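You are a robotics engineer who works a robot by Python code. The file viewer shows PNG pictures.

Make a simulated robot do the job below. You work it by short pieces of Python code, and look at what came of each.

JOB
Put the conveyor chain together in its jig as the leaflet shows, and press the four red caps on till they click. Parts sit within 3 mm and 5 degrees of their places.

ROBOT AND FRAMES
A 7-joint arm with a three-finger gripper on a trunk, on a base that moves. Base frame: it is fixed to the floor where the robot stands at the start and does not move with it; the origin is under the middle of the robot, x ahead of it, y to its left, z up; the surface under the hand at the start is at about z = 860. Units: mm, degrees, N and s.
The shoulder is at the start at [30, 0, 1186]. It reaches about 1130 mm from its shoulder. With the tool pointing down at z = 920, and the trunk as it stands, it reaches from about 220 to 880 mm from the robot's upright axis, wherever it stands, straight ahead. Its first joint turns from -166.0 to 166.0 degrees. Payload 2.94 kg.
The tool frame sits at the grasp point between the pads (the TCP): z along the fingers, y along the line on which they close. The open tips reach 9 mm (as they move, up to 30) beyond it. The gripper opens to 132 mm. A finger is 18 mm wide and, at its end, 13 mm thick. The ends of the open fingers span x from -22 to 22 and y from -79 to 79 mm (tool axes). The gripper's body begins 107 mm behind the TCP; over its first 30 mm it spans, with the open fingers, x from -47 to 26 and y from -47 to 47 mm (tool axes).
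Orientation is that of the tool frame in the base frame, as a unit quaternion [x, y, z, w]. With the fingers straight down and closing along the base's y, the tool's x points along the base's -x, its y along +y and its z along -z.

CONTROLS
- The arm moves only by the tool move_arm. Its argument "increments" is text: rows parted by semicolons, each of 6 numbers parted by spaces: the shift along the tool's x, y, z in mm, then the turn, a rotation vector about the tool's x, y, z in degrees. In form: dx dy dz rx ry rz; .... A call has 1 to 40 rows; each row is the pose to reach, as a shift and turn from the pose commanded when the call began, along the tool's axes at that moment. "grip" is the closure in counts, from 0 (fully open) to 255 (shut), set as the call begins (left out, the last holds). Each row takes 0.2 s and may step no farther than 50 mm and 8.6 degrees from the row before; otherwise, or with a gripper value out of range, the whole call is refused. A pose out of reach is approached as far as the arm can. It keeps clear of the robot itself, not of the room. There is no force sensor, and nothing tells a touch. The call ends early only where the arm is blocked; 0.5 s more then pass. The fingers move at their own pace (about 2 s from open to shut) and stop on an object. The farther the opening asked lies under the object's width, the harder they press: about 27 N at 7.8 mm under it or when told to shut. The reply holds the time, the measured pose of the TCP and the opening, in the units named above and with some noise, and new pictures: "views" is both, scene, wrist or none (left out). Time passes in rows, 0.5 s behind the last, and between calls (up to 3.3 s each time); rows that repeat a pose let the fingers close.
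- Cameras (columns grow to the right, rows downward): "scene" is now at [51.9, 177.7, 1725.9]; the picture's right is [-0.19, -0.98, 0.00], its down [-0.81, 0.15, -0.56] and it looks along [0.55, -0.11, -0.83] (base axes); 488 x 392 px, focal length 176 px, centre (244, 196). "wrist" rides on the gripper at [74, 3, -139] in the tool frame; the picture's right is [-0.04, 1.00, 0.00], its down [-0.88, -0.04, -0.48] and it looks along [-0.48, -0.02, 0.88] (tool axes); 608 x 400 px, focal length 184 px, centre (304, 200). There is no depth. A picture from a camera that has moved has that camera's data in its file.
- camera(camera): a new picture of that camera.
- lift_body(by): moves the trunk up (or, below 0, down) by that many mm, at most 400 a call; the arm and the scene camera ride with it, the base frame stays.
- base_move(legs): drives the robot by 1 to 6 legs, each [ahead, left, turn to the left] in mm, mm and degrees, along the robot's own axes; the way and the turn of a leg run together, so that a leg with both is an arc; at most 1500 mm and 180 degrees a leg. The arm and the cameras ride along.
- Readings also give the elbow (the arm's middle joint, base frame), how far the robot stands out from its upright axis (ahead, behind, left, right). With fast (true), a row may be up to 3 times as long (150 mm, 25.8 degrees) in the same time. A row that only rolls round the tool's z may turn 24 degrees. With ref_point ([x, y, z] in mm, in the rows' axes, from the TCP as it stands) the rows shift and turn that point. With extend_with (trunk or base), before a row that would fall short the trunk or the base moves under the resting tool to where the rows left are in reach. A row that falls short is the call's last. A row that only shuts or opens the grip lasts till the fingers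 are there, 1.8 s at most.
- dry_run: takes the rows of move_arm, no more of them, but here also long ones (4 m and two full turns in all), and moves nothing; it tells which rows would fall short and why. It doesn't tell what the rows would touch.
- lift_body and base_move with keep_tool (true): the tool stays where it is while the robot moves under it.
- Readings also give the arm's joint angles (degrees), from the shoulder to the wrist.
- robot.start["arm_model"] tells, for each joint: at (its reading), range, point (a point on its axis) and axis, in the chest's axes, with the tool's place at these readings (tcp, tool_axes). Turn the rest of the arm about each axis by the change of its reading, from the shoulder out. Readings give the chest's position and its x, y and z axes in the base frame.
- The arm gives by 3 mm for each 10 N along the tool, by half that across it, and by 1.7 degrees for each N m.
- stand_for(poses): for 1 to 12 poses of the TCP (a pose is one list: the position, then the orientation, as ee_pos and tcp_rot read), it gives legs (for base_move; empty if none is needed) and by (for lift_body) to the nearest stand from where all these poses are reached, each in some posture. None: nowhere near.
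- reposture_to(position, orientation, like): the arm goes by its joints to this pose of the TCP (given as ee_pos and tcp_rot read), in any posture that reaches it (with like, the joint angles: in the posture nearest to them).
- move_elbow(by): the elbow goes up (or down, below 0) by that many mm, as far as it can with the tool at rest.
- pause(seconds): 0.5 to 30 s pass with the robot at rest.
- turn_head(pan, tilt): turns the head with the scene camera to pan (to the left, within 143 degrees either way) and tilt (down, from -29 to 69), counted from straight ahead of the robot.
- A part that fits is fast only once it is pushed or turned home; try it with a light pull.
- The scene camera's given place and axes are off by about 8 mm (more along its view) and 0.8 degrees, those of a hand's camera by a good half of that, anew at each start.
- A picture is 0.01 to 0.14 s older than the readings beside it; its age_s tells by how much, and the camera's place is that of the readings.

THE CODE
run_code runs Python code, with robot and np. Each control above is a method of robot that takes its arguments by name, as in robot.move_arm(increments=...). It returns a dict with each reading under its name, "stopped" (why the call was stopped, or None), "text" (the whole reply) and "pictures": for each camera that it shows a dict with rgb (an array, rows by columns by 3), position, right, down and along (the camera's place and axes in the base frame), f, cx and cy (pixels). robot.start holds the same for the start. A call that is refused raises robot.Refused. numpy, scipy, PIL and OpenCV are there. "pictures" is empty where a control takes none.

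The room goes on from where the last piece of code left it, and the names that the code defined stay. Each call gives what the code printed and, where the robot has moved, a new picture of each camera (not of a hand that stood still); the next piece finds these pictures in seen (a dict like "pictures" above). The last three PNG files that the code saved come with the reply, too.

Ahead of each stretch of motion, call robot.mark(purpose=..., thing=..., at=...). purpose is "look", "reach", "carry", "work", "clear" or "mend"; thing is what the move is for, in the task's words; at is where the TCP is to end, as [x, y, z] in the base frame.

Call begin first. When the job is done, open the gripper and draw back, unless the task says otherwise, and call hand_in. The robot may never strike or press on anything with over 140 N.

Request:
begin()

```text
The code runs in /workdir/runs/start0.
time: 0.0
ee_pos: [519.1, 37.7, 1195.6]
tcp_rot: [0.0, 1.0, -0.001, -0.001]
finger_gap: 132.0
joint angles: [-4.5, 0.2, 14.8, 101.7, 0.0, 63.1, 4.5]
elbow: [131.2, 8.3, 1613.2]
trunk travel left (down, up): [-250.0, 290.0]
robot x, y, heading: [-3.3, -2.8, 0.2]
stands out: [570.0, 270.0, 276.0, 270.0]
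chest position: [4.4, 1.1, 1185.2]
chest axes: [[1.0, 0.0, -0.0036], [0.0, 1.0, -0.0012], [0.0036, 0.0012, 1.0]]
head pan, tilt: [-10.7, 55.8]
at 0 s; pictures: scene, wrist
```

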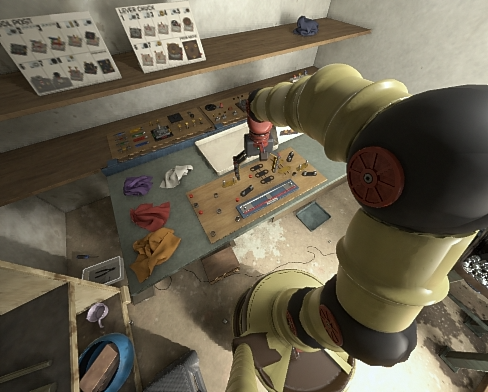

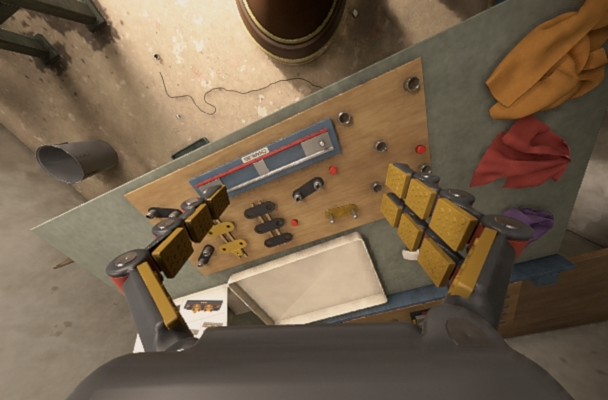

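```python
from PIL import Image
import cv2
print(robot.start.keys())
print(robot.start['text'])
print(robot.start['arm_model'])
P=robot.start['pictures']
for k,v in P.items():
    print(k,{a:(b if a!='rgb' else b.shape) for a,b in v.items()})
def up(img,box=None,s=3,name='a.png'):
    if isinstance(img,dict): img=img['rgb']
    if box is not None:
        img=img[box[1]:box[3],box[0]:box[2]]
    Image.fromarray(cv2.resize(img,None,fx=s,fy=s,interpolation=cv2.INTER_CUBIC)).save(name)
up(P['scene'],(160,90,360,260),6,'a.png')
up(P['wrist'],(110,40,470,370),4,'b.png')
up(P['scene'],(0,0,244,150),5,'c.png')
```

```text
dict_keys(['stopped', 'text', 'time', 'ee_pos', 'tcp_rot', 'finger_gap', 'joint angles', 'elbow', 'trunk travel left (down, up)', 'robot x, y, heading', 'stands out', 'chest position', 'chest axes', 'head pan, tilt', 'pictures', 'arm_model'])
time: 0.0
ee_pos: [519.1, 37.7, 1195.6]
tcp_rot: [0.0, 1.0, -0.001, -0.001]
finger_gap: 132.0
joint angles: [-4.5, 0.2, 14.8, 101.7, 0.0, 63.1, 4.5]
elbow: [131.2, 8.3, 1613.2]
trunk travel left (down, up): [-250.0, 290.0]
robot x, y, heading: [-3.3, -2.8, 0.2]
stands out: [570.0, 270.0, 276.0, 270.0]
chest position: [4.4, 1.1, 1185.2]
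chest axes: [[1.0, 0.0, -0.0036], [0.0, 1.0, -0.0012], [0.0036, 0.0012, 1.0]]
head pan, tilt: [-10.7, 55.8]
{'at': [-4.48, 0.23, 14.82, 101.72, 0.0, 63.08, 4.47], 'range': [[-164.0, 164.0], [-84.0, 118.0], [-26.0, 95.0], [2.0, 147.0], [-164.0, 164.0], [-115.0, 115.0], [-172.0, 172.0]], 'point': [[26.4, -1.2, -176.8], [25.8, -1.4, 1.2], [25.9, -1.6, 224.8], [123.1, 5.8, 430.3], [259.4, 16.5, 408.4], [509.7, 36.2, 282.8], [510.1, 36.3, 212.8]], 'axis': [[0.0036, 0.0012, -1.0], [-0.0781, 0.9969, 0.0009], [-0.0781, 0.9969, 0.0009], [-0.0781, 0.9969, 0.0009], [0.8917, 0.0702, -0.4472], [-0.0781, 0.9969, 0.0009], [0.0061, 0.0013, -1.0]], 'slides': [False, False, False, False, False, False, False], 'tcp': [511.3, 36.6, 14.8], 'tool_axes': [[-1.0, -0.0001, -0.0061], [-0.0001, 1.0, 0.0013], [0.0061, 0.0013, -1.0]]}
scene {'position': array([  51.9,  177.7, 1725.9]), 'right': array([-0.1857, -0.9826,  0.0018]), 'down': array([-0.8143,  0.1529, -0.5599]), 'along': array([ 0.5499, -0.1055, -0.8285]), 'f': 175.5, 'cx': 244.0, 'cy': 196.0, 'age_s': 0.053, 'rgb': (392, 488, 3)}
wrist {'position': array([ 446.2,   44.3, 1335.7]), 'right': array([ 0.0411,  0.9992, -0.0016]), 'down': array([ 0.8798, -0.0354,  0.4741]), 'along': array([ 0.4736, -0.0208, -0.8804]), 'f': 183.5, 'cx': 304.0, 'cy': 200.0, 'age_s': 0.035, 'rgb': (400, 608, 3)}
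at 0 s; pictures: a.png, b.png, c.png
```

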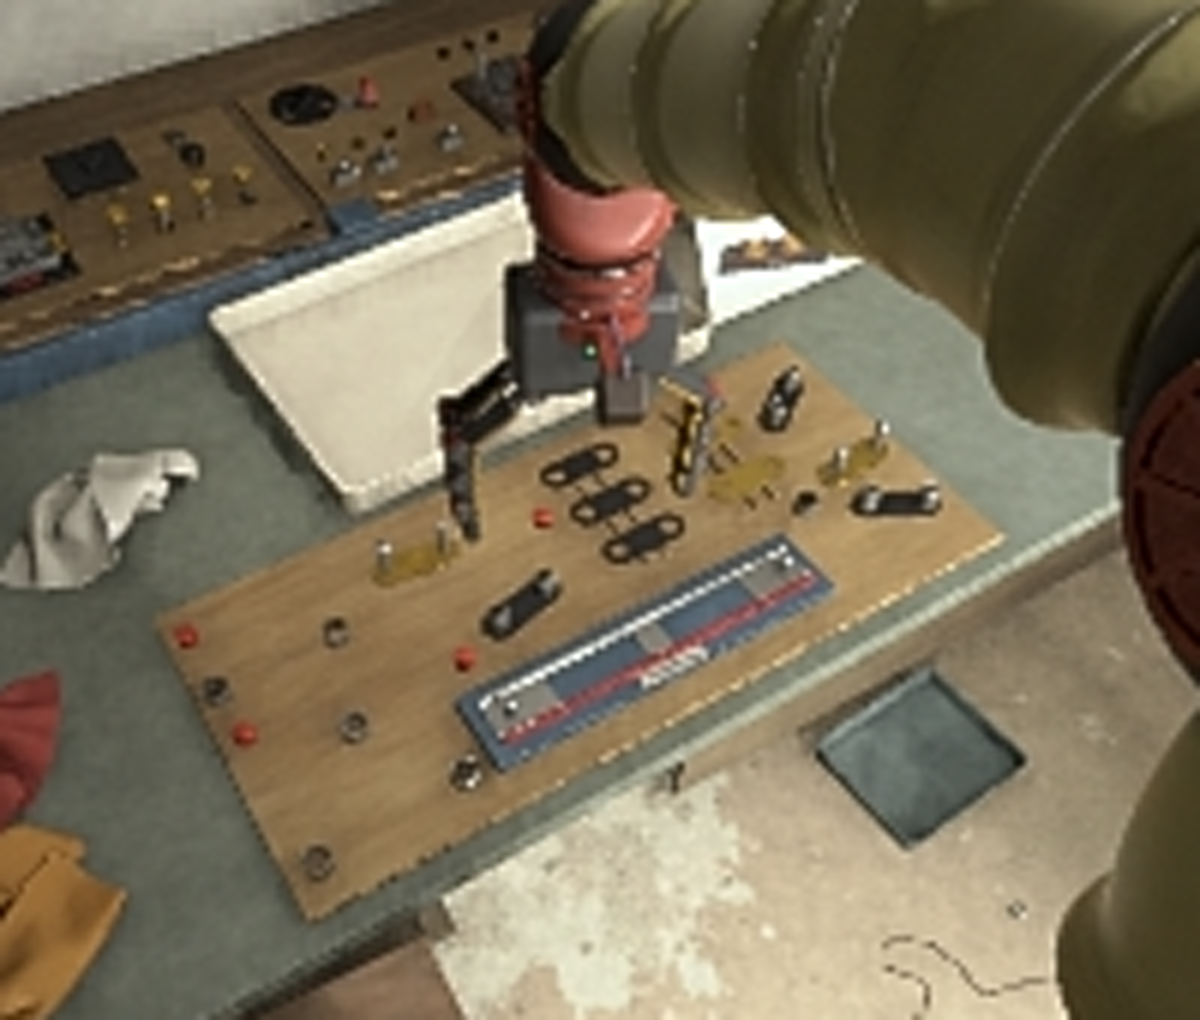

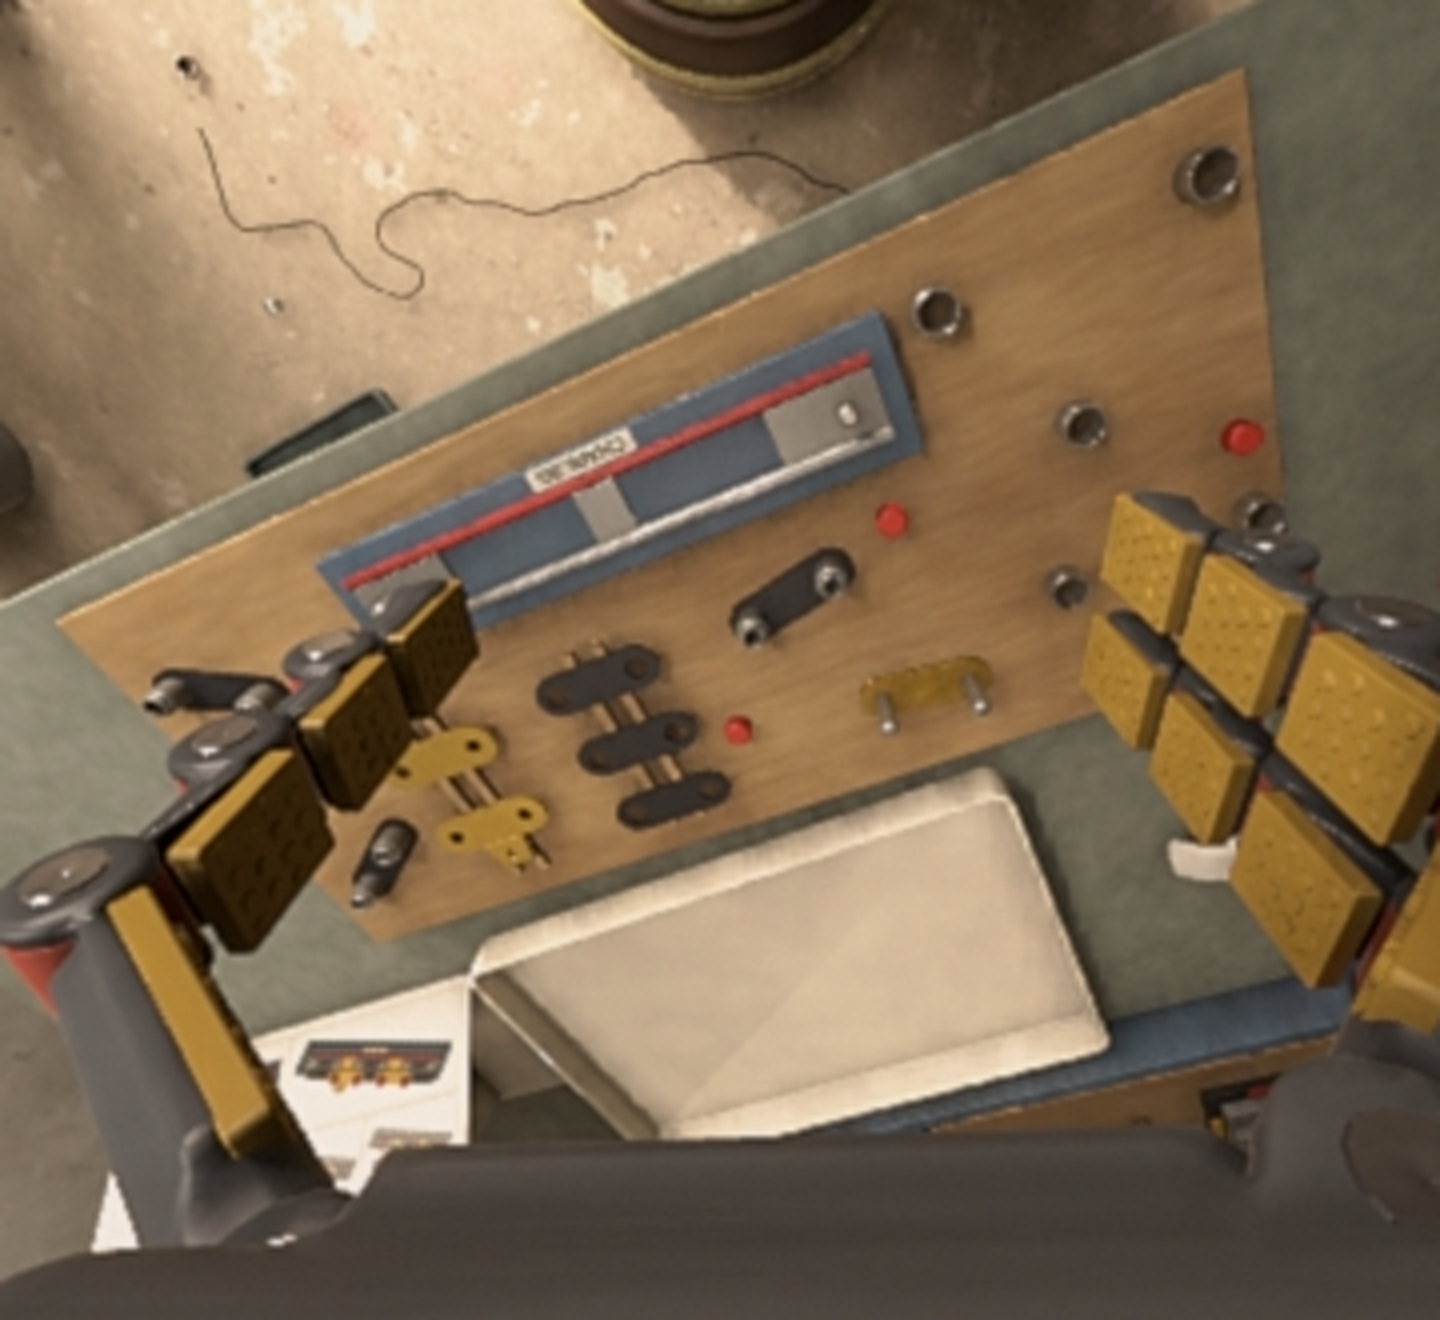

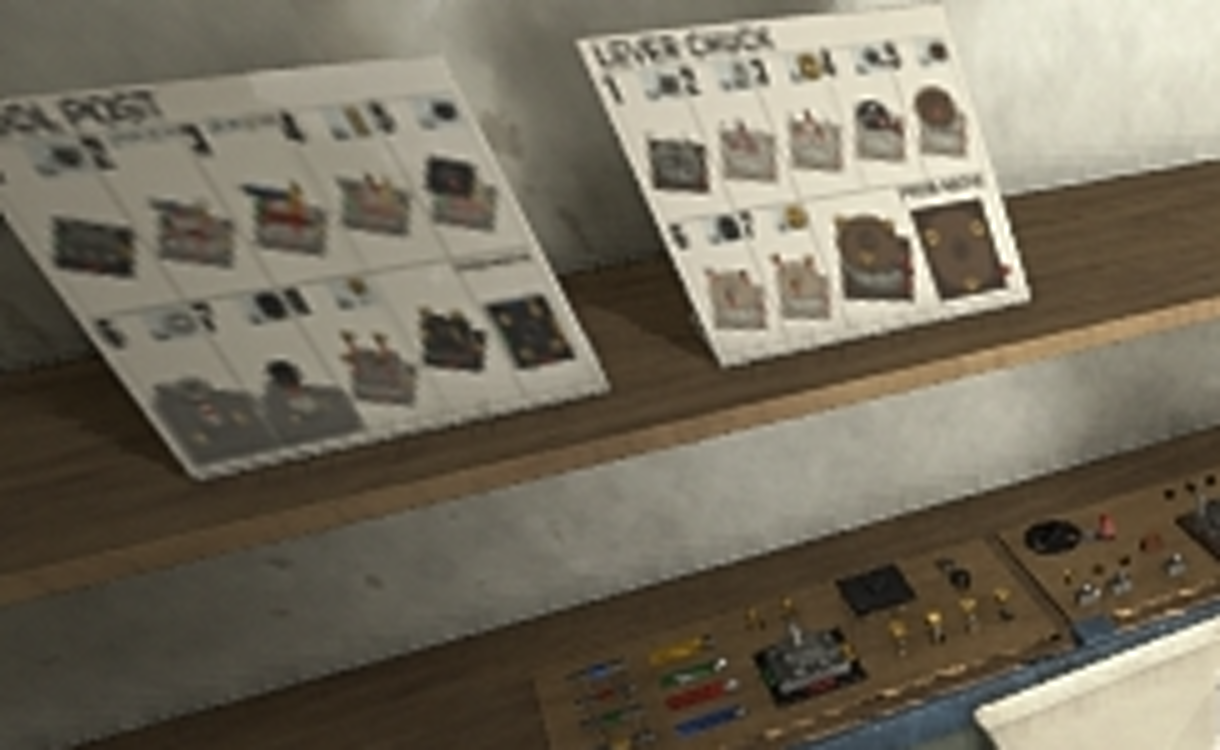

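```python
from scipy.spatial.transform import Rotation as Rot
def ray(c,u,v):
    d=np.array(c['along'])+np.array(c['right'])*(u-c['cx'])/c['f']+np.array(c['down'])*(v-c['cy'])/c['f']
    return np.array(c['position'],float),d/np.linalg.norm(d)
def onz(c,u,v,z):
    o,d=ray(c,u,v); return o+d*(z-o[2])/d[2]
def proj(c,p):
    q=np.array(p,float)-c['position']
    z=q@c['along']
    return np.stack([c['cx']+c['f']*(q@c['right'])/z,c['cy']+c['f']*(q@c['down'])/z],-1)
def tri(rs):
    A=np.zeros((3,3));b=np.zeros(3)
    for o,d in rs:
        M=np.eye(3)-np.outer(d,d);A+=M;b+=M@o
    p=np.linalg.solve(A,b)
    return p,[np.linalg.norm(np.cross(p-o,d)) for o,d in rs]
S0,W0=P['scene'],P['wrist']
s=lambda x,y:(160+(x+.5)/6,90+(y+.5)/6)
w=lambda x,y:(110+(x+.5)/4,40+(y+.5)/4)
np.set_printoptions(precision=1,suppress=True,linewidth=160)
for n,a,b in [('board nl',(312,920),(1243,68)),('board nr',(1003,540),(57,623)),('board fr',(785,342),(380,940)),('cap1',(465,657),(892,520)),('cap2',(543,517),(738,730)),('cap3',(245,733),(1242,437)),('roll',(318,862),(1210,175)),('leaf',(780,255),(372,1062)),('jig nl',(503,772),(878,311)),('jig nr',(832,588),(316,565))]:
    print(n,tri([ray(S0,*s(*a)),ray(W0,*w(*b))]),onz(W0,*w(*b),860))
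def ortho(c,x0,x1,y0,y1,z,res=0.5):
    # top view, x up, y left
    xs=np.arange(x1,x0,-res);ys=np.arange(y1,y0,-res)
    X,Y=np.meshgrid(xs,ys,indexing='ij')
    uv=proj(c,np.stack([X,Y,np.full_like(X,z)],-1))
    return cv2.remap(c['rgb'],(uv[...,0]-.5).astype('f4'),(uv[...,1]-.5).astype('f4'),cv2.INTER_CUBIC)
Image.fromarray(ortho(W0,300,1150,-600,500,860,0.8)).save('a.png')
Image.fromarray(ortho(S0,300,1150,-600,500,860,0.8)).save('b.png')
```

```text
board nl (array([374.2, 281.8, 865.9]), [np.float64(4.555063834943433), np.float64(4.555063834943332)]) [375.7 289.  860. ]
board nr (array([ 662.8, -487.5,  853.2]), [np.float64(8.333755328934853), np.float64(8.333755328934847)]) [ 667.4 -489.5  860. ]
board fr (array([ 995.1, -349.7,  863.5]), [np.float64(7.155376145240545), np.float64(7.155376145240619)]) [1009.5 -353.8  860. ]
cap1 (array([609.9, 112.2, 862.7]), [np.float64(3.817730888708231), np.float64(3.8177308887081467)]) [613.5 115.6 860. ]
cap2 (array([795.6,  -5.3, 834.4]), [np.float64(4.840295945530117), np.float64(4.840295945530063)]) [781.9   0.2 860. ]
cap3 (array([559.8, 325.6, 873.3]), [np.float64(4.57739169273394), np.float64(4.5773916927338805)]) [567.  337.6 860. ]
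roll (array([420.5, 271.3, 875.2]), [np.float64(4.67227489839482), np.float64(4.67227489839472)]) [422.5 283.1 860. ]
leaf (array([1067. , -347.9,  935.3]), [np.float64(8.86014307265224), np.float64(8.86014307265201)]) [1197.  -418.7  860. ]
jig nl (array([481.6,  99.3, 859.2]), [np.float64(4.125981755031143), np.float64(4.12598175503117)]) [483.5 102.9 860. ]
jig nr (array([ 626.5, -279.4,  860.1]), [np.float64(5.3252504967334255), np.float64(5.325250496733582)]) [ 630.1 -285.3  860. ]
at 0 s; pictures: a.png, b.png
```

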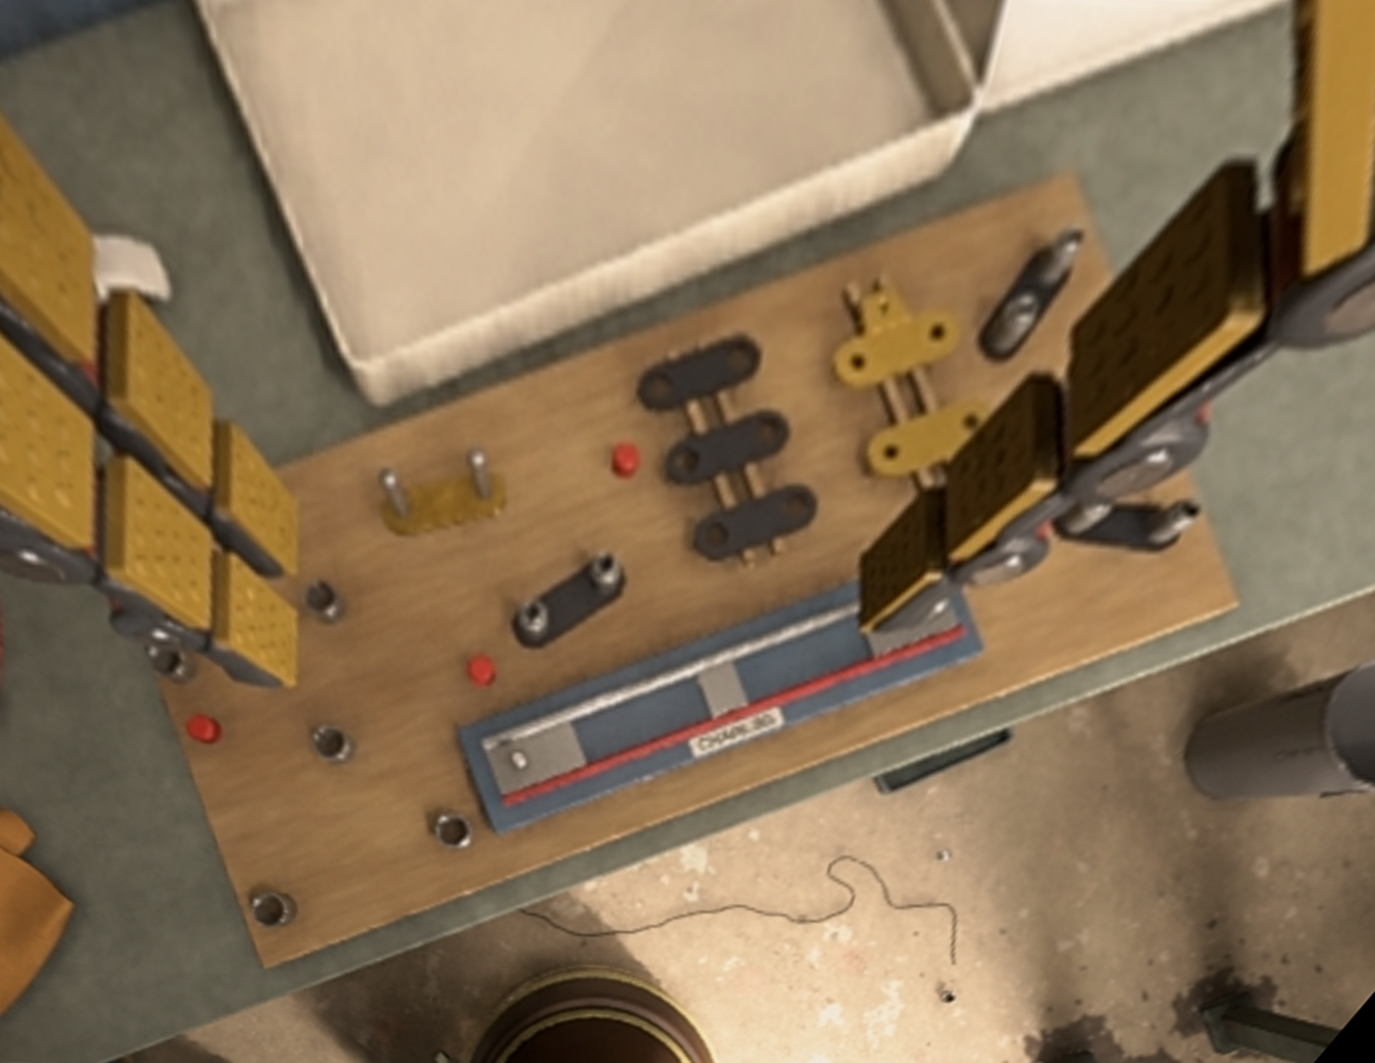

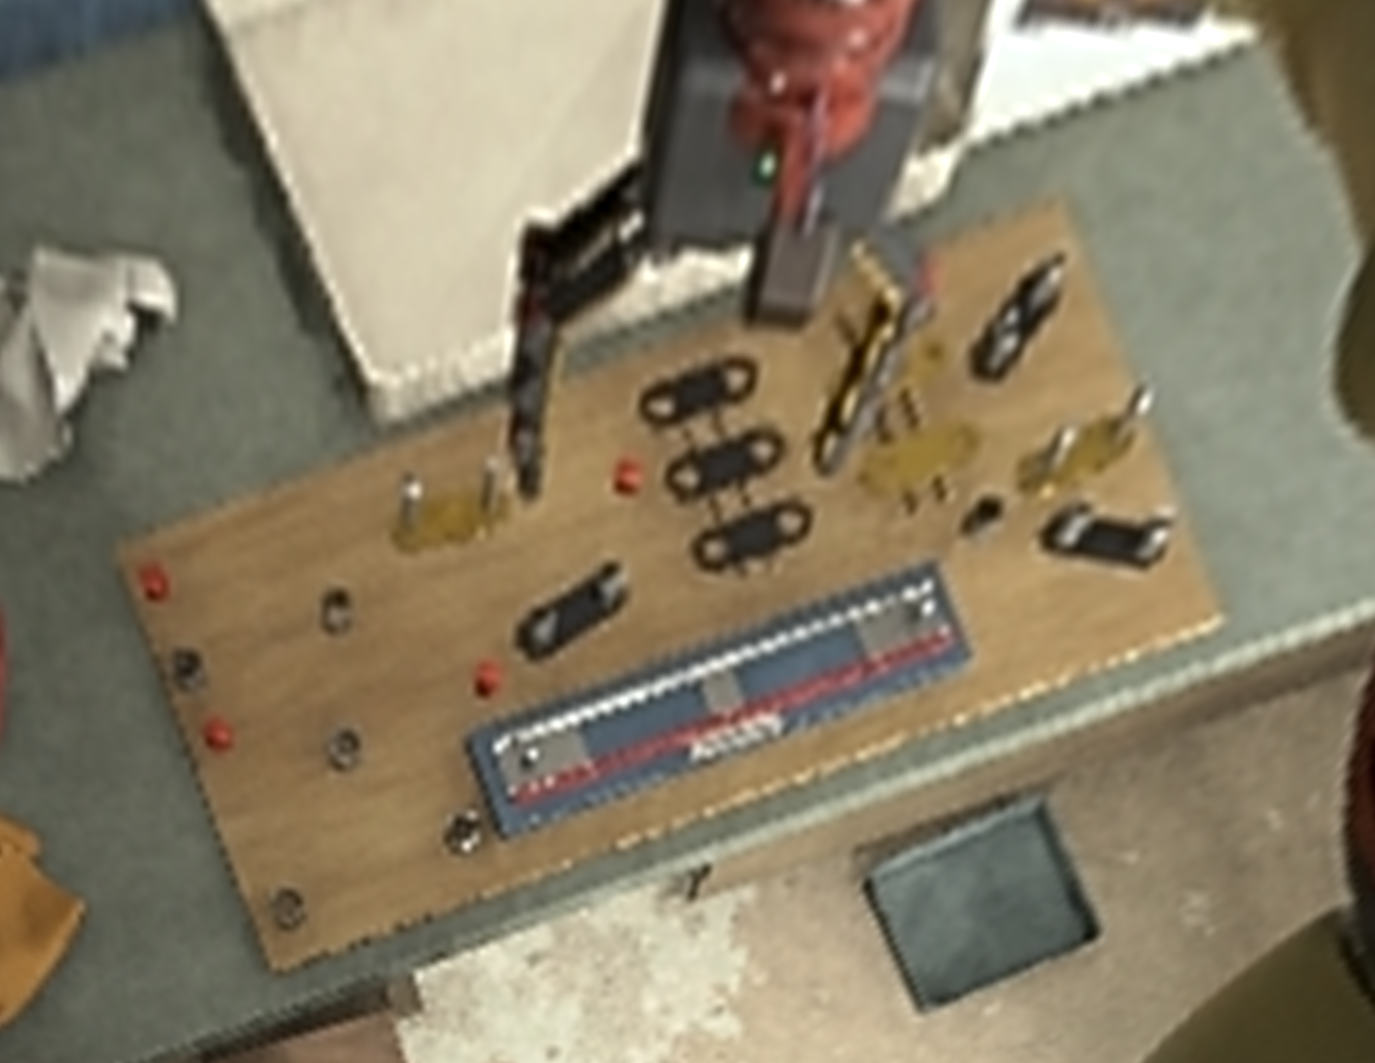

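```python
import time
np.set_printoptions(precision=2,suppress=True,linewidth=160)
for i in range(5):
    t=time.time()
    r=robot.camera(camera='wrist')
    print(time.time()-t, {k:v for k,v in r.items() if k not in('pictures','text')}, r['pictures']['wrist']['position'],r['pictures']['wrist']['along'])
print(r['text'])
Image.fromarray(ortho(W0,-700,1100,-1300,700,0,1.6)).save('a.png')
Image.fromarray(ortho(S0,-700,1100,-1300,700,0,1.6)).save('b.png')
import os; print(os.cpu_count())
```

```text
1.4041516780853271 {'stopped': None, 'taken': ''} [ 446.2   44.3 1335.7] [ 0.47 -0.02 -0.88]
0.9368705749511719 {'stopped': None, 'taken': ''} [ 446.2   44.3 1335.7] [ 0.47 -0.02 -0.88]
0.4261667728424072 {'stopped': None, 'taken': ''} [ 446.2   44.3 1335.7] [ 0.47 -0.02 -0.88]
0.44472432136535645 {'stopped': None, 'taken': ''} [ 446.2   44.3 1335.7] [ 0.47 -0.02 -0.88]
0.4413278102874756 {'stopped': None, 'taken': ''} [ 446.2   44.3 1335.7] [ 0.47 -0.02 -0.88]
taken
2
at 0 s; pictures: a.png, b.png
```

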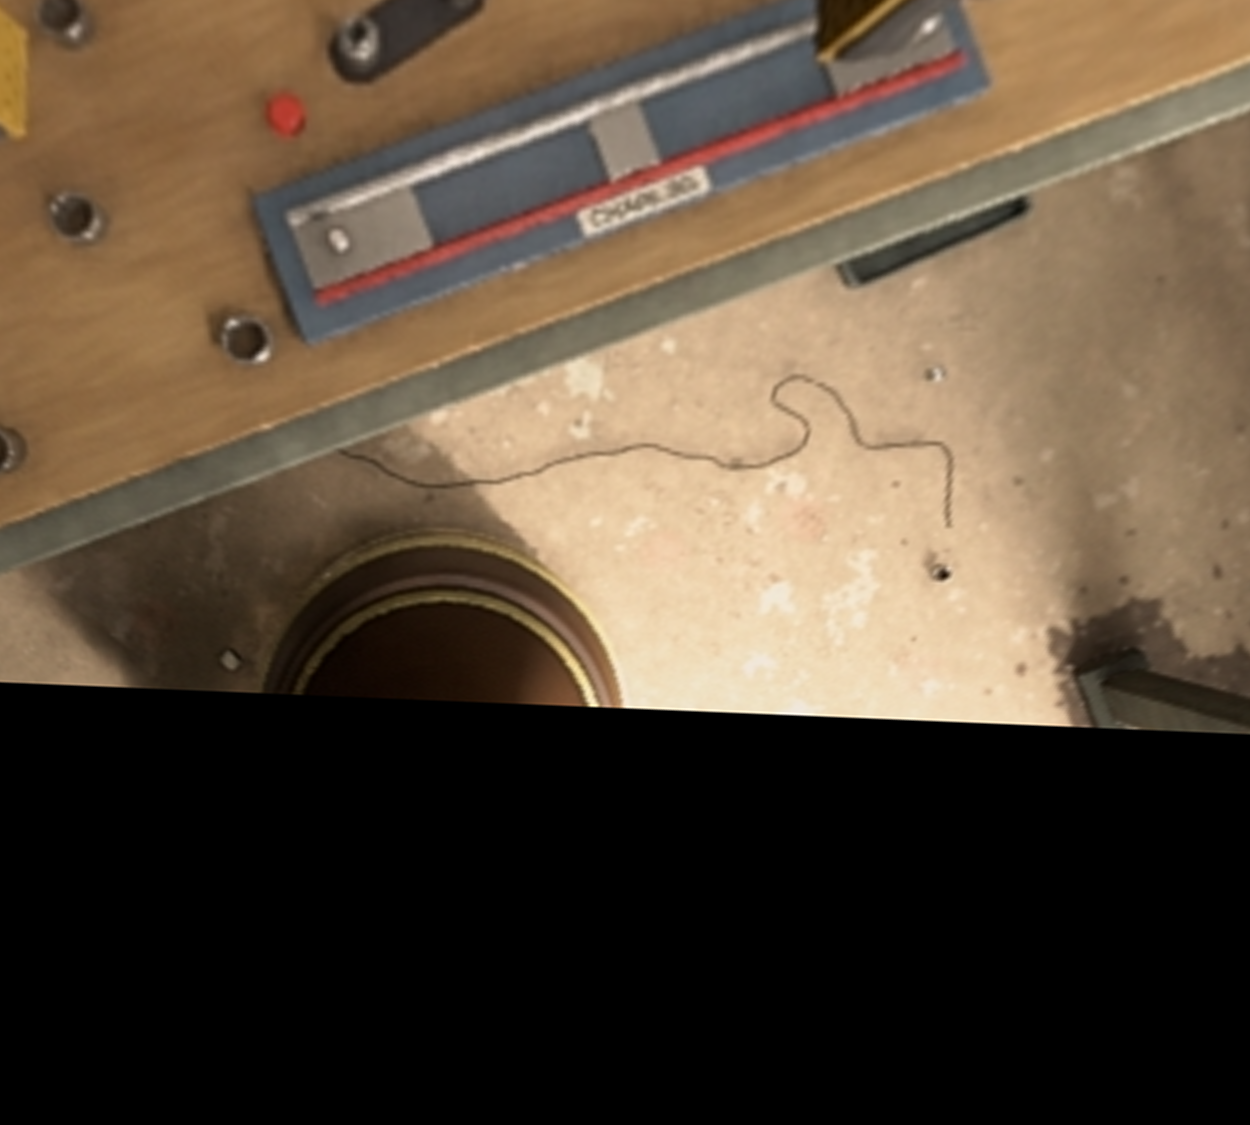

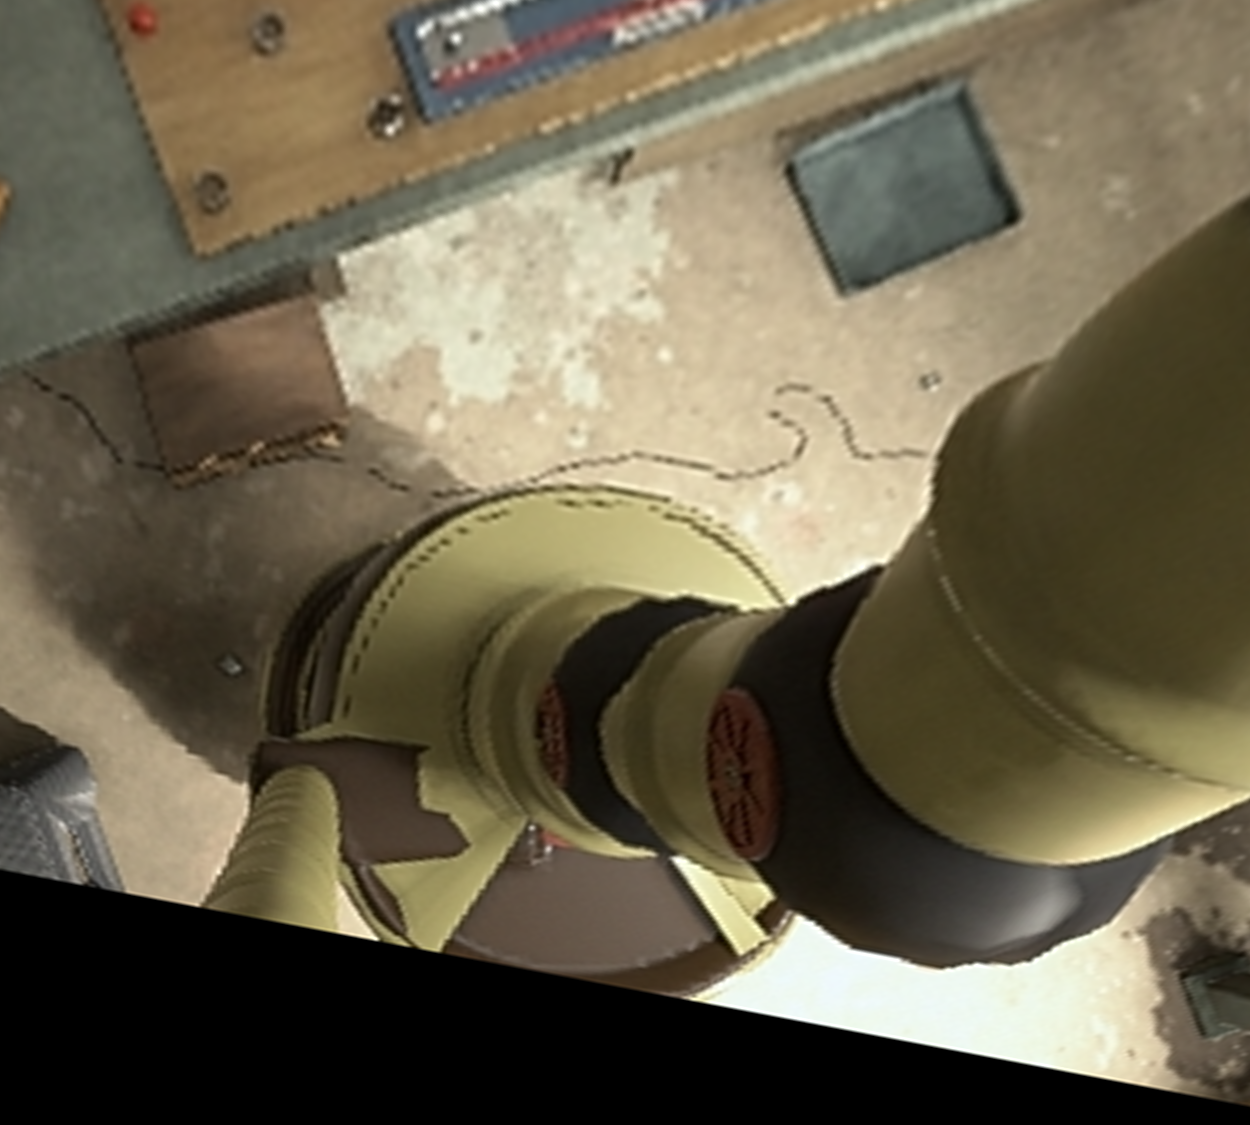

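```python
robot.mark(purpose='reach',thing='the chain parts and jig',at=[613,-14,1196])
r=robot.base_move(legs=[[100,-251,20.3]])
print(r['text'])
```

```text
time: 2.5
ee_pos: [616.9, -14.1, 1194.9]
tcp_rot: [-0.174, 0.985, -0.001, 0.0]
finger_gap: 132.0
joint angles: [-4.5, 0.3, 14.8, 101.7, -0.1, 63.2, 4.6]
elbow: [261.9, -178.4, 1616.4]
trunk travel left (down, up): [-250.0, 290.0]
robot x, y, heading: [139.7, -230.6, 19.9]
stands out: [571.0, 276.0, 276.0, 270.0]
chest position: [145.4, -226.7, 1185.9]
chest axes: [[0.9397, 0.3419, -0.0035], [-0.3419, 0.9397, -0.0011], [0.0029, 0.0022, 1.0]]
head pan, tilt: [-10.7, 55.8]
at 3 s; pictures: scene, wrist
```

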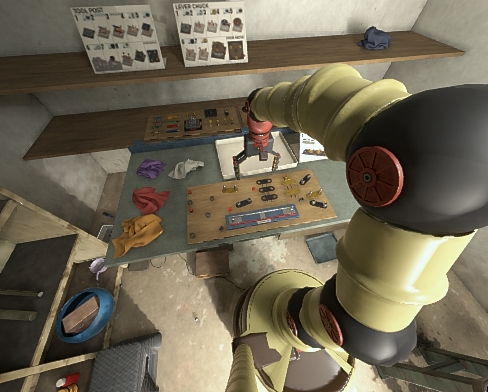

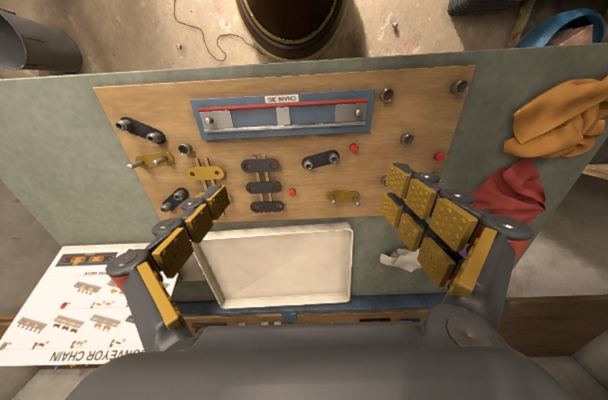

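```python
S1,W1=seen['scene'],seen['wrist']
R1=r
def avg(cam='wrist',n=4):
    cs=[robot.camera(camera=cam)['pictures'][cam] for i in range(n)]
    c=dict(cs[-1]); c['rgb']=np.clip(np.mean([x['rgb'].astype('f4') for x in cs],0)+.5,0,255).astype('u1')
    return c
W1=avg('wrist',6)
S1=avg('scene',6)
# board frame (a ahead, l left)
TH=np.radians(20.5)
def Bm(th): return np.array([[np.cos(th),-np.sin(th),0],[np.sin(th),np.cos(th),0],[0,0,1]])
B=Bm(TH)
def toB(p): return np.array(p,float)@B
def frB(p): return np.array(p,float)@B.T
def orthoB(c,a0,a1,l0,l1,z,res=0.5):
    xs=np.arange(a1,a0,-res);ys=np.arange(l1,l0,-res)
    X,Y=np.meshgrid(xs,ys,indexing='ij')
    uv=proj(c,frB(np.stack([X,Y,np.full_like(X,z)],-1)))
    return cv2.remap(c['rgb'],(uv[...,0]-.5).astype('f4'),(uv[...,1]-.5).astype('f4'),cv2.INTER_CUBIC)
Image.fromarray(orthoB(W1,420,850,-720,180,860,0.6)).save('a.png')
up(W1['rgb'][230:380,0:180][::-1,::-1].copy(),None,8,'b.png')
up(S1,(180,115,345,255),8,'c.png')
for px in [(62,246),(0,340),(0,365),(140,365),(110,243)]:
    print(px,toB(onz(W1,*px,850)))
```

```text
(62, 246) [  897.19 -1086.47   850.  ]
(0, 340) [ 1490.42 -1829.14   850.  ]
(0, 365) [ 1759.91 -2064.2    850.  ]
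(140, 365) [ 1798.2  -1246.06   850.  ]
(110, 243) [ 892.33 -912.1   850.  ]
at 3 s; pictures: a.png, b.png, c.png
```

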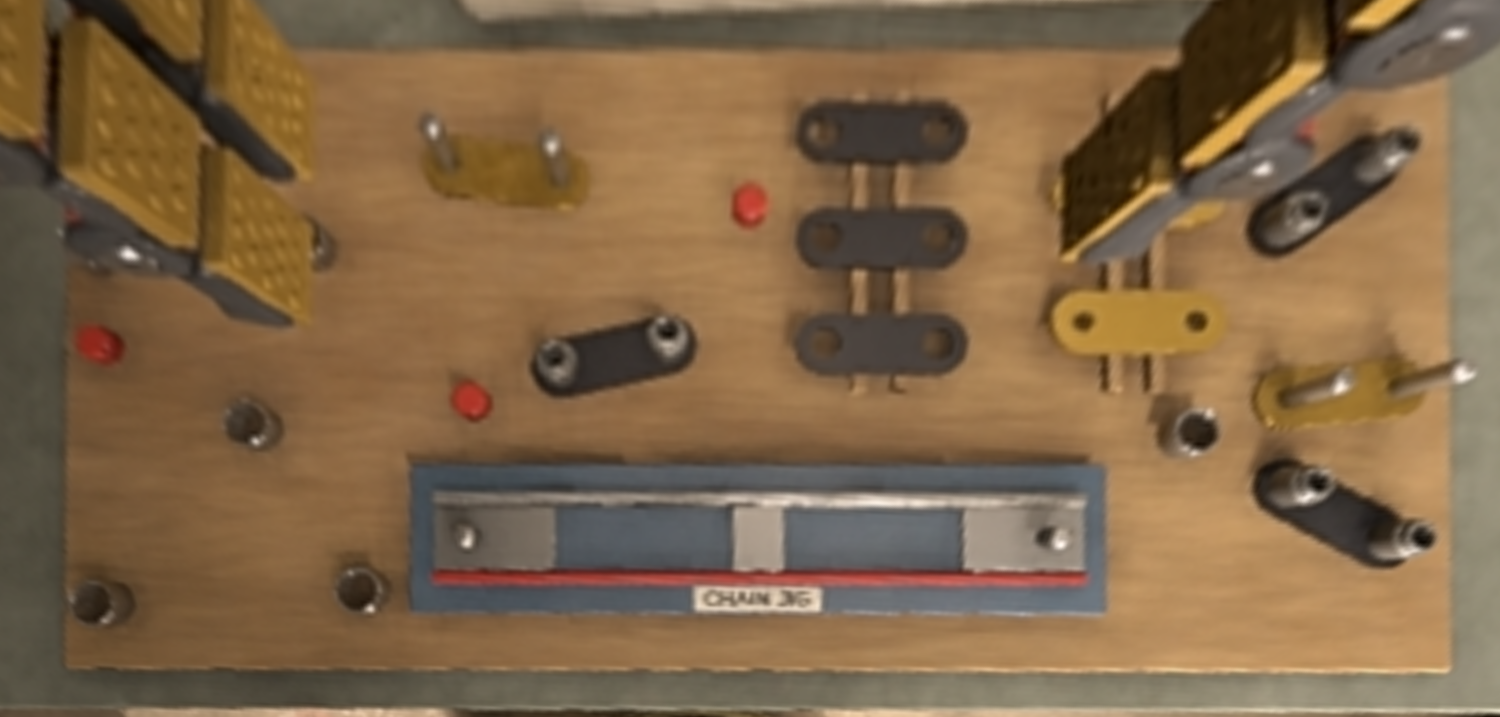

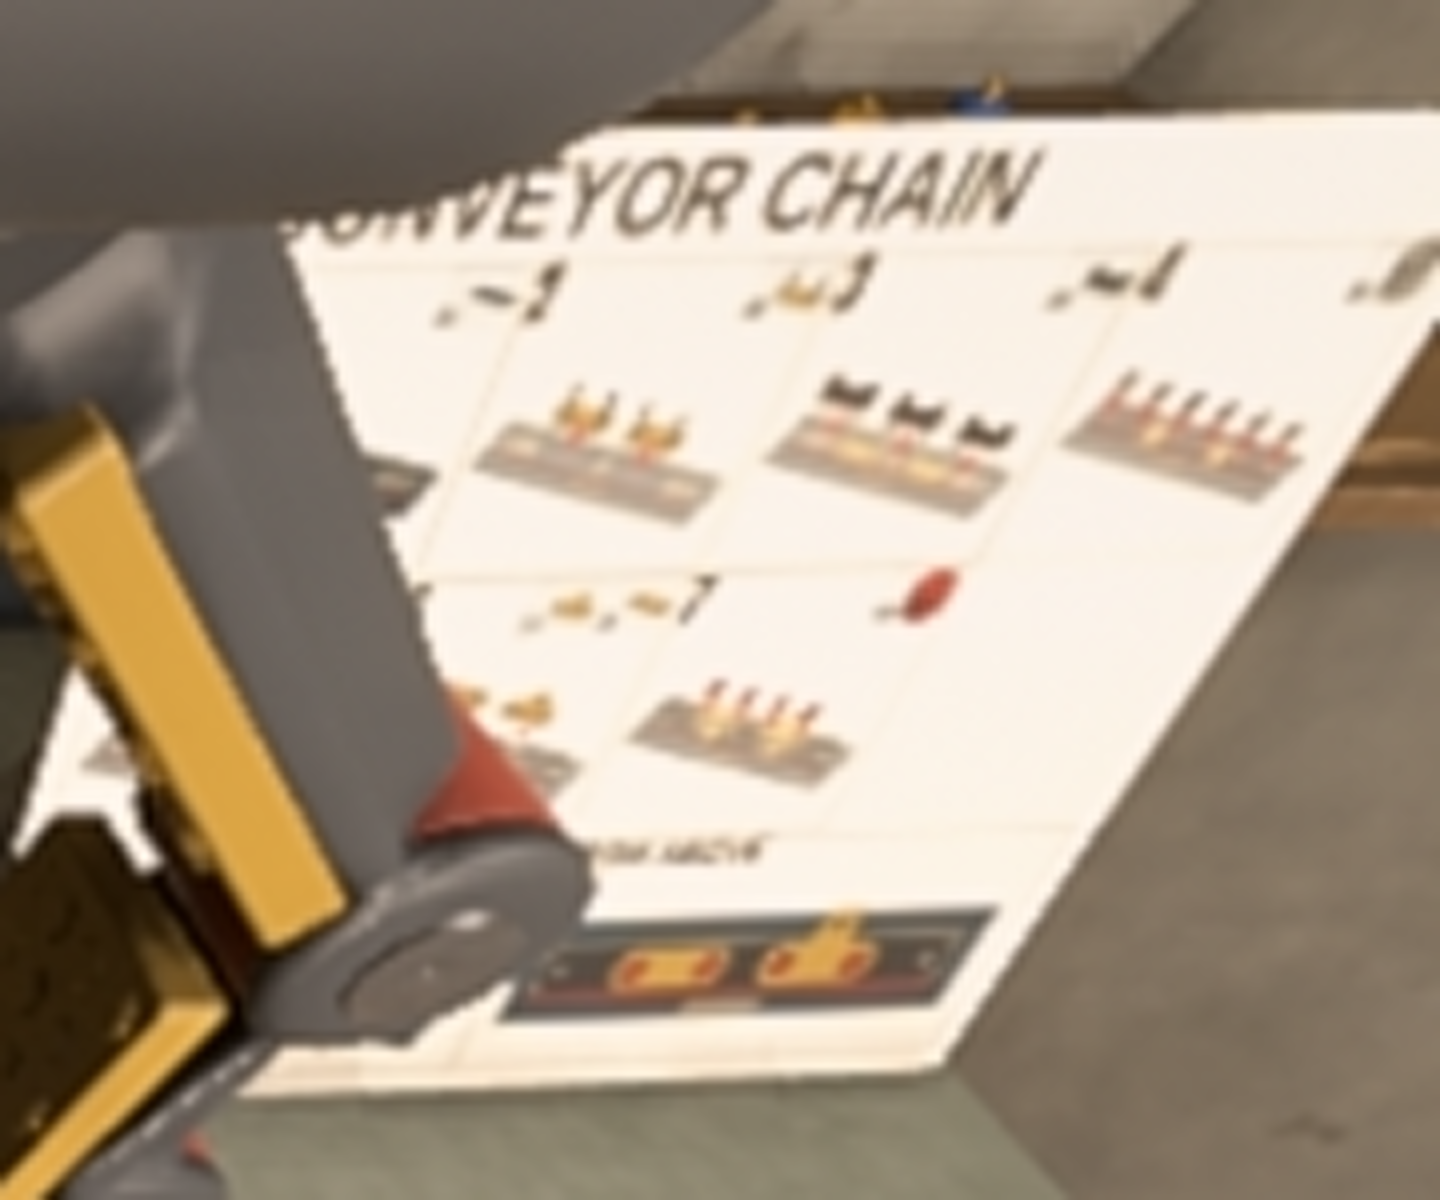

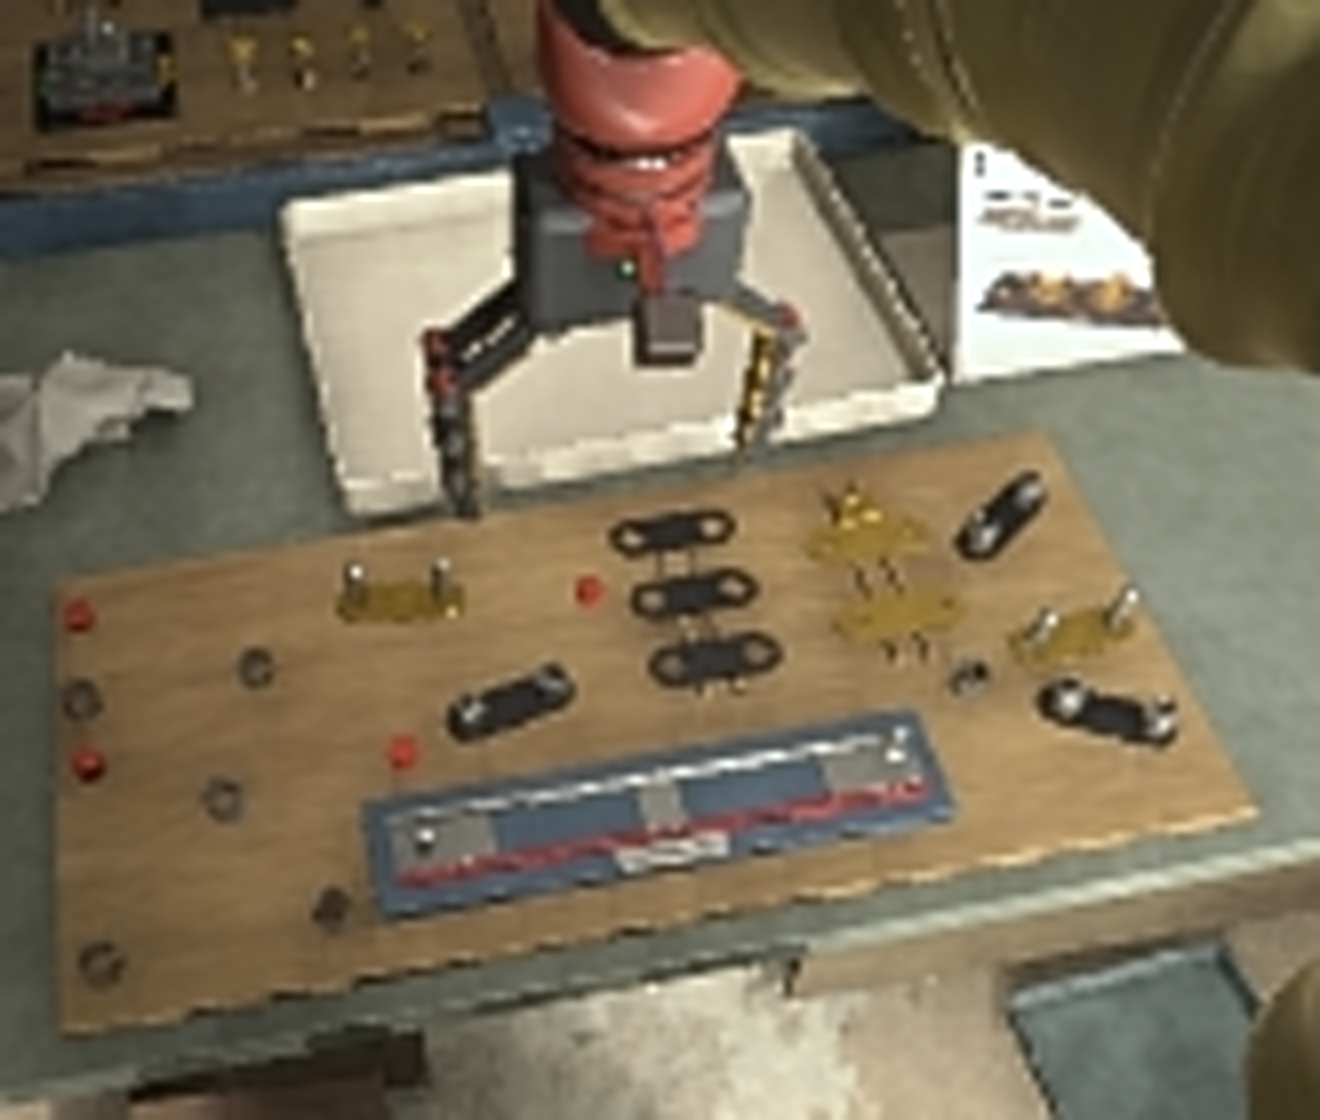

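```python
import pickle
from scipy.spatial.transform import Slerp
D0=np.diag([-1.,1,-1])
def Rz(d): return Bm(np.radians(d))
def Rtool(yaw): return Rz(yaw)@D0          # in board frame
def meas(r):
    return toB(r['ee_pos']), B.T@Rot.from_quat(r['tcp_rot']).as_matrix()
def yawof(R):
    M=R@D0; return np.degrees(np.arctan2(M[1,0]-M[0,1],M[0,0]+M[1,1]))
def tiltof(R):
    return np.degrees(R[:2,2])*1.0
LOG=[]
class St: pass
st=St()
st.p,st.R=meas(R1); st.r=R1
def camB(c):
    return toB(c['position']), B.T@np.stack([c['right'],c['down'],c['along']],1)
def snap(name,n=5):
    c=avg('wrist',n)
    e=dict(name=name,c=c,r={k:v for k,v in st.r.items() if k!='pictures'},cmd=(st.p.copy(),st.R.copy()))
    LOG.append(e); V[name]=e
    with open('log_%03d.pkl'%len(LOG),'wb') as f: pickle.dump(e,f)
    return e
V={}
V['w1']=dict(name='w1',c=W1,r={k:v for k,v in R1.items() if k!='pictures'},cmd=(st.p.copy(),st.R.copy())); LOG.append(V['w1'])
V['w0']=dict(name='w0',c=W0,r={k:v for k,v in robot.start.items() if k!='pictures'},cmd=None)
def rows_of(poses):
    out=[]
    for p,R in poses:
        d=st.R.T@(np.array(p)-st.p); rv=np.degrees(Rot.from_matrix(st.R.T@R).as_rotvec())
        out.append(' '.join('%.3f'%x for x in np.r_[d,rv]))
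    return '; '.join(out)
def path(pts,R1=None,vmax=45,acc=16,blend=35,vend=0,rot_span=(0,1),wmax=7.5):
    """poses along a rounded polyline from the commanded pose, eased in and out"""
    pts=[st.p]+[np.array(p,float) for p in pts]
    dense=[pts[0]]
    for i in range(1,len(pts)-1):
        a,b,c=pts[i-1],pts[i],pts[i+1]
        la,lc=np.linalg.norm(a-b),np.linalg.norm(c-b)
        ra=min(blend,la*(0.8 if i==1 else 0.5)); rc=min(blend,lc*(0.8 if i==len(pts)-2 else 0.5))
        A=b+(a-b)/la*ra; C=b+(c-b)/lc*rc
        for t in np.linspace(0,1,15): dense.append((1-t)**2*A+2*t*(1-t)*b+t*t*C)
    dense.append(pts[-1]); dense=np.array(dense)
    s=np.r_[0,np.cumsum(np.linalg.norm(np.diff(dense,axis=0),axis=1)+1e-9)]; L=s[-1]
    if R1 is None: R1=st.R
    rv=Rot.from_matrix(st.R.T@R1).as_rotvec(); ang=np.degrees(np.linalg.norm(rv))
    ta=vmax/acc
    T=L/vmax+ta if L>vmax*ta else 2*np.sqrt(L/acc)
    ta=min(ta,T/2); n=max(1,int(np.ceil(T)))
    while True:
        t=np.arange(1,n+1)/n*T; v=L/max(T-ta,1e-9); a_=v/max(ta,1e-9)
        ss=np.where(t<ta,.5*a_*t*t,np.where(t>T-ta,L-.5*a_*(T-t)**2,.5*a_*ta*ta+v*(t-ta)))
        u=np.clip((np.arange(1,n+1)/n-rot_span[0])/(rot_span[1]-rot_span[0]),0,1); u=u*u*(3-2*u)
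        if np.max(np.diff(np.r_[0,u]))*ang<=wmax: break
        n+=1
    return [(np.array([np.interp(x,s,dense[:,k]) for k in range(3)]),st.R@Rot.from_rotvec(rv*uu).as_matrix()) for x,uu in zip(ss,u)]
def run(poses,grip=None,quiet=False,**kw):
    if grip is not None: kw['grip']=int(round(grip))
    r=robot.move_arm(increments=rows_of(poses),**kw)
    st.p,st.R=np.array(poses[-1][0],float),poses[-1][1]; st.r=r
    p,R=meas(r)
    if not quiet: print('t',r['time'],'rows',len(poses),'meas',p,'err',p-st.p,'yaw %.2f'%yawof(R),'tilt',tiltof(R),'gap',r['finger_gap'],'stopped',r['stopped'])
    return r
def mark(purpose,thing,at): robot.mark(purpose=purpose,thing=thing,at=[float(x) for x in np.round(frB(at),1)])
print(st.p,yawof(st.R),tiltof(st.R))
for e in (V['w0'],V['w1']):
    p,R=meas(e['r']); cp,cR=camB(e['c']); print(R.T@(cp-p)); print(np.round(R.T@cR,4).tolist())
tgt=[612,-622,1170]
ps=path([tgt],Rtool(6))
print(robot.dry_run(increments=rows_of(ps))['text'])
mark('reach','right pin link',[612,-622,900])
r=run(ps,grip=60)
print(r['text'])
e=snap('a1')
up(e['c']['rgb'][::-1,::-1].copy(),None,2.5,'a.png')
```

```text
[ 572.9  -229.25 1194.9 ] -0.4641310513352315 [-0.02 -0.11]
[  73.18    6.32 -139.97]
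[[-0.0411, -0.8789, -0.4754], [0.9992, -0.0363, -0.019], [-0.0005, -0.4758, 0.8795]]
[  74.5     4.84 -139.68]
[[-0.0431, -0.88, -0.473], [0.9991, -0.0382, -0.02], [-0.0004, -0.4734, 0.8809]]
every row is in reach
t 6.2 rows 12 meas [ 611.24 -623.55 1172.  ] err [-0.76 -1.55  2.  ] yaw 6.10 tilt [0.01 0.11] gap 101.0 stopped None
time: 6.2
ee_pos: [790.9, -370.0, 1172.0]
tcp_rot: [-0.23, 0.973, 0.001, 0.0]
finger_gap: 101.0
joint angles: [33.7, 20.7, 12.3, 79.2, 0.1, 67.6, -40.4]
elbow: [397.1, -273.4, 1560.2]
joints allow a turn about the tool's z of: [210.0, -130.0]
trunk travel left (down, up): [-250.0, 290.0]
robot x, y, heading: [139.6, -230.5, 19.9]
stands out: [624.0, 276.0, 271.0, 426.0]
chest position: [147.3, -229.9, 1186.1]
chest axes: [[0.9397, 0.342, -0.0043], [-0.342, 0.9397, 0.0015], [0.0046, 0.0, 1.0]]
head pan, tilt: [-10.7, 55.8]
at 6 s; pictures: scene, wrist, a.png
```

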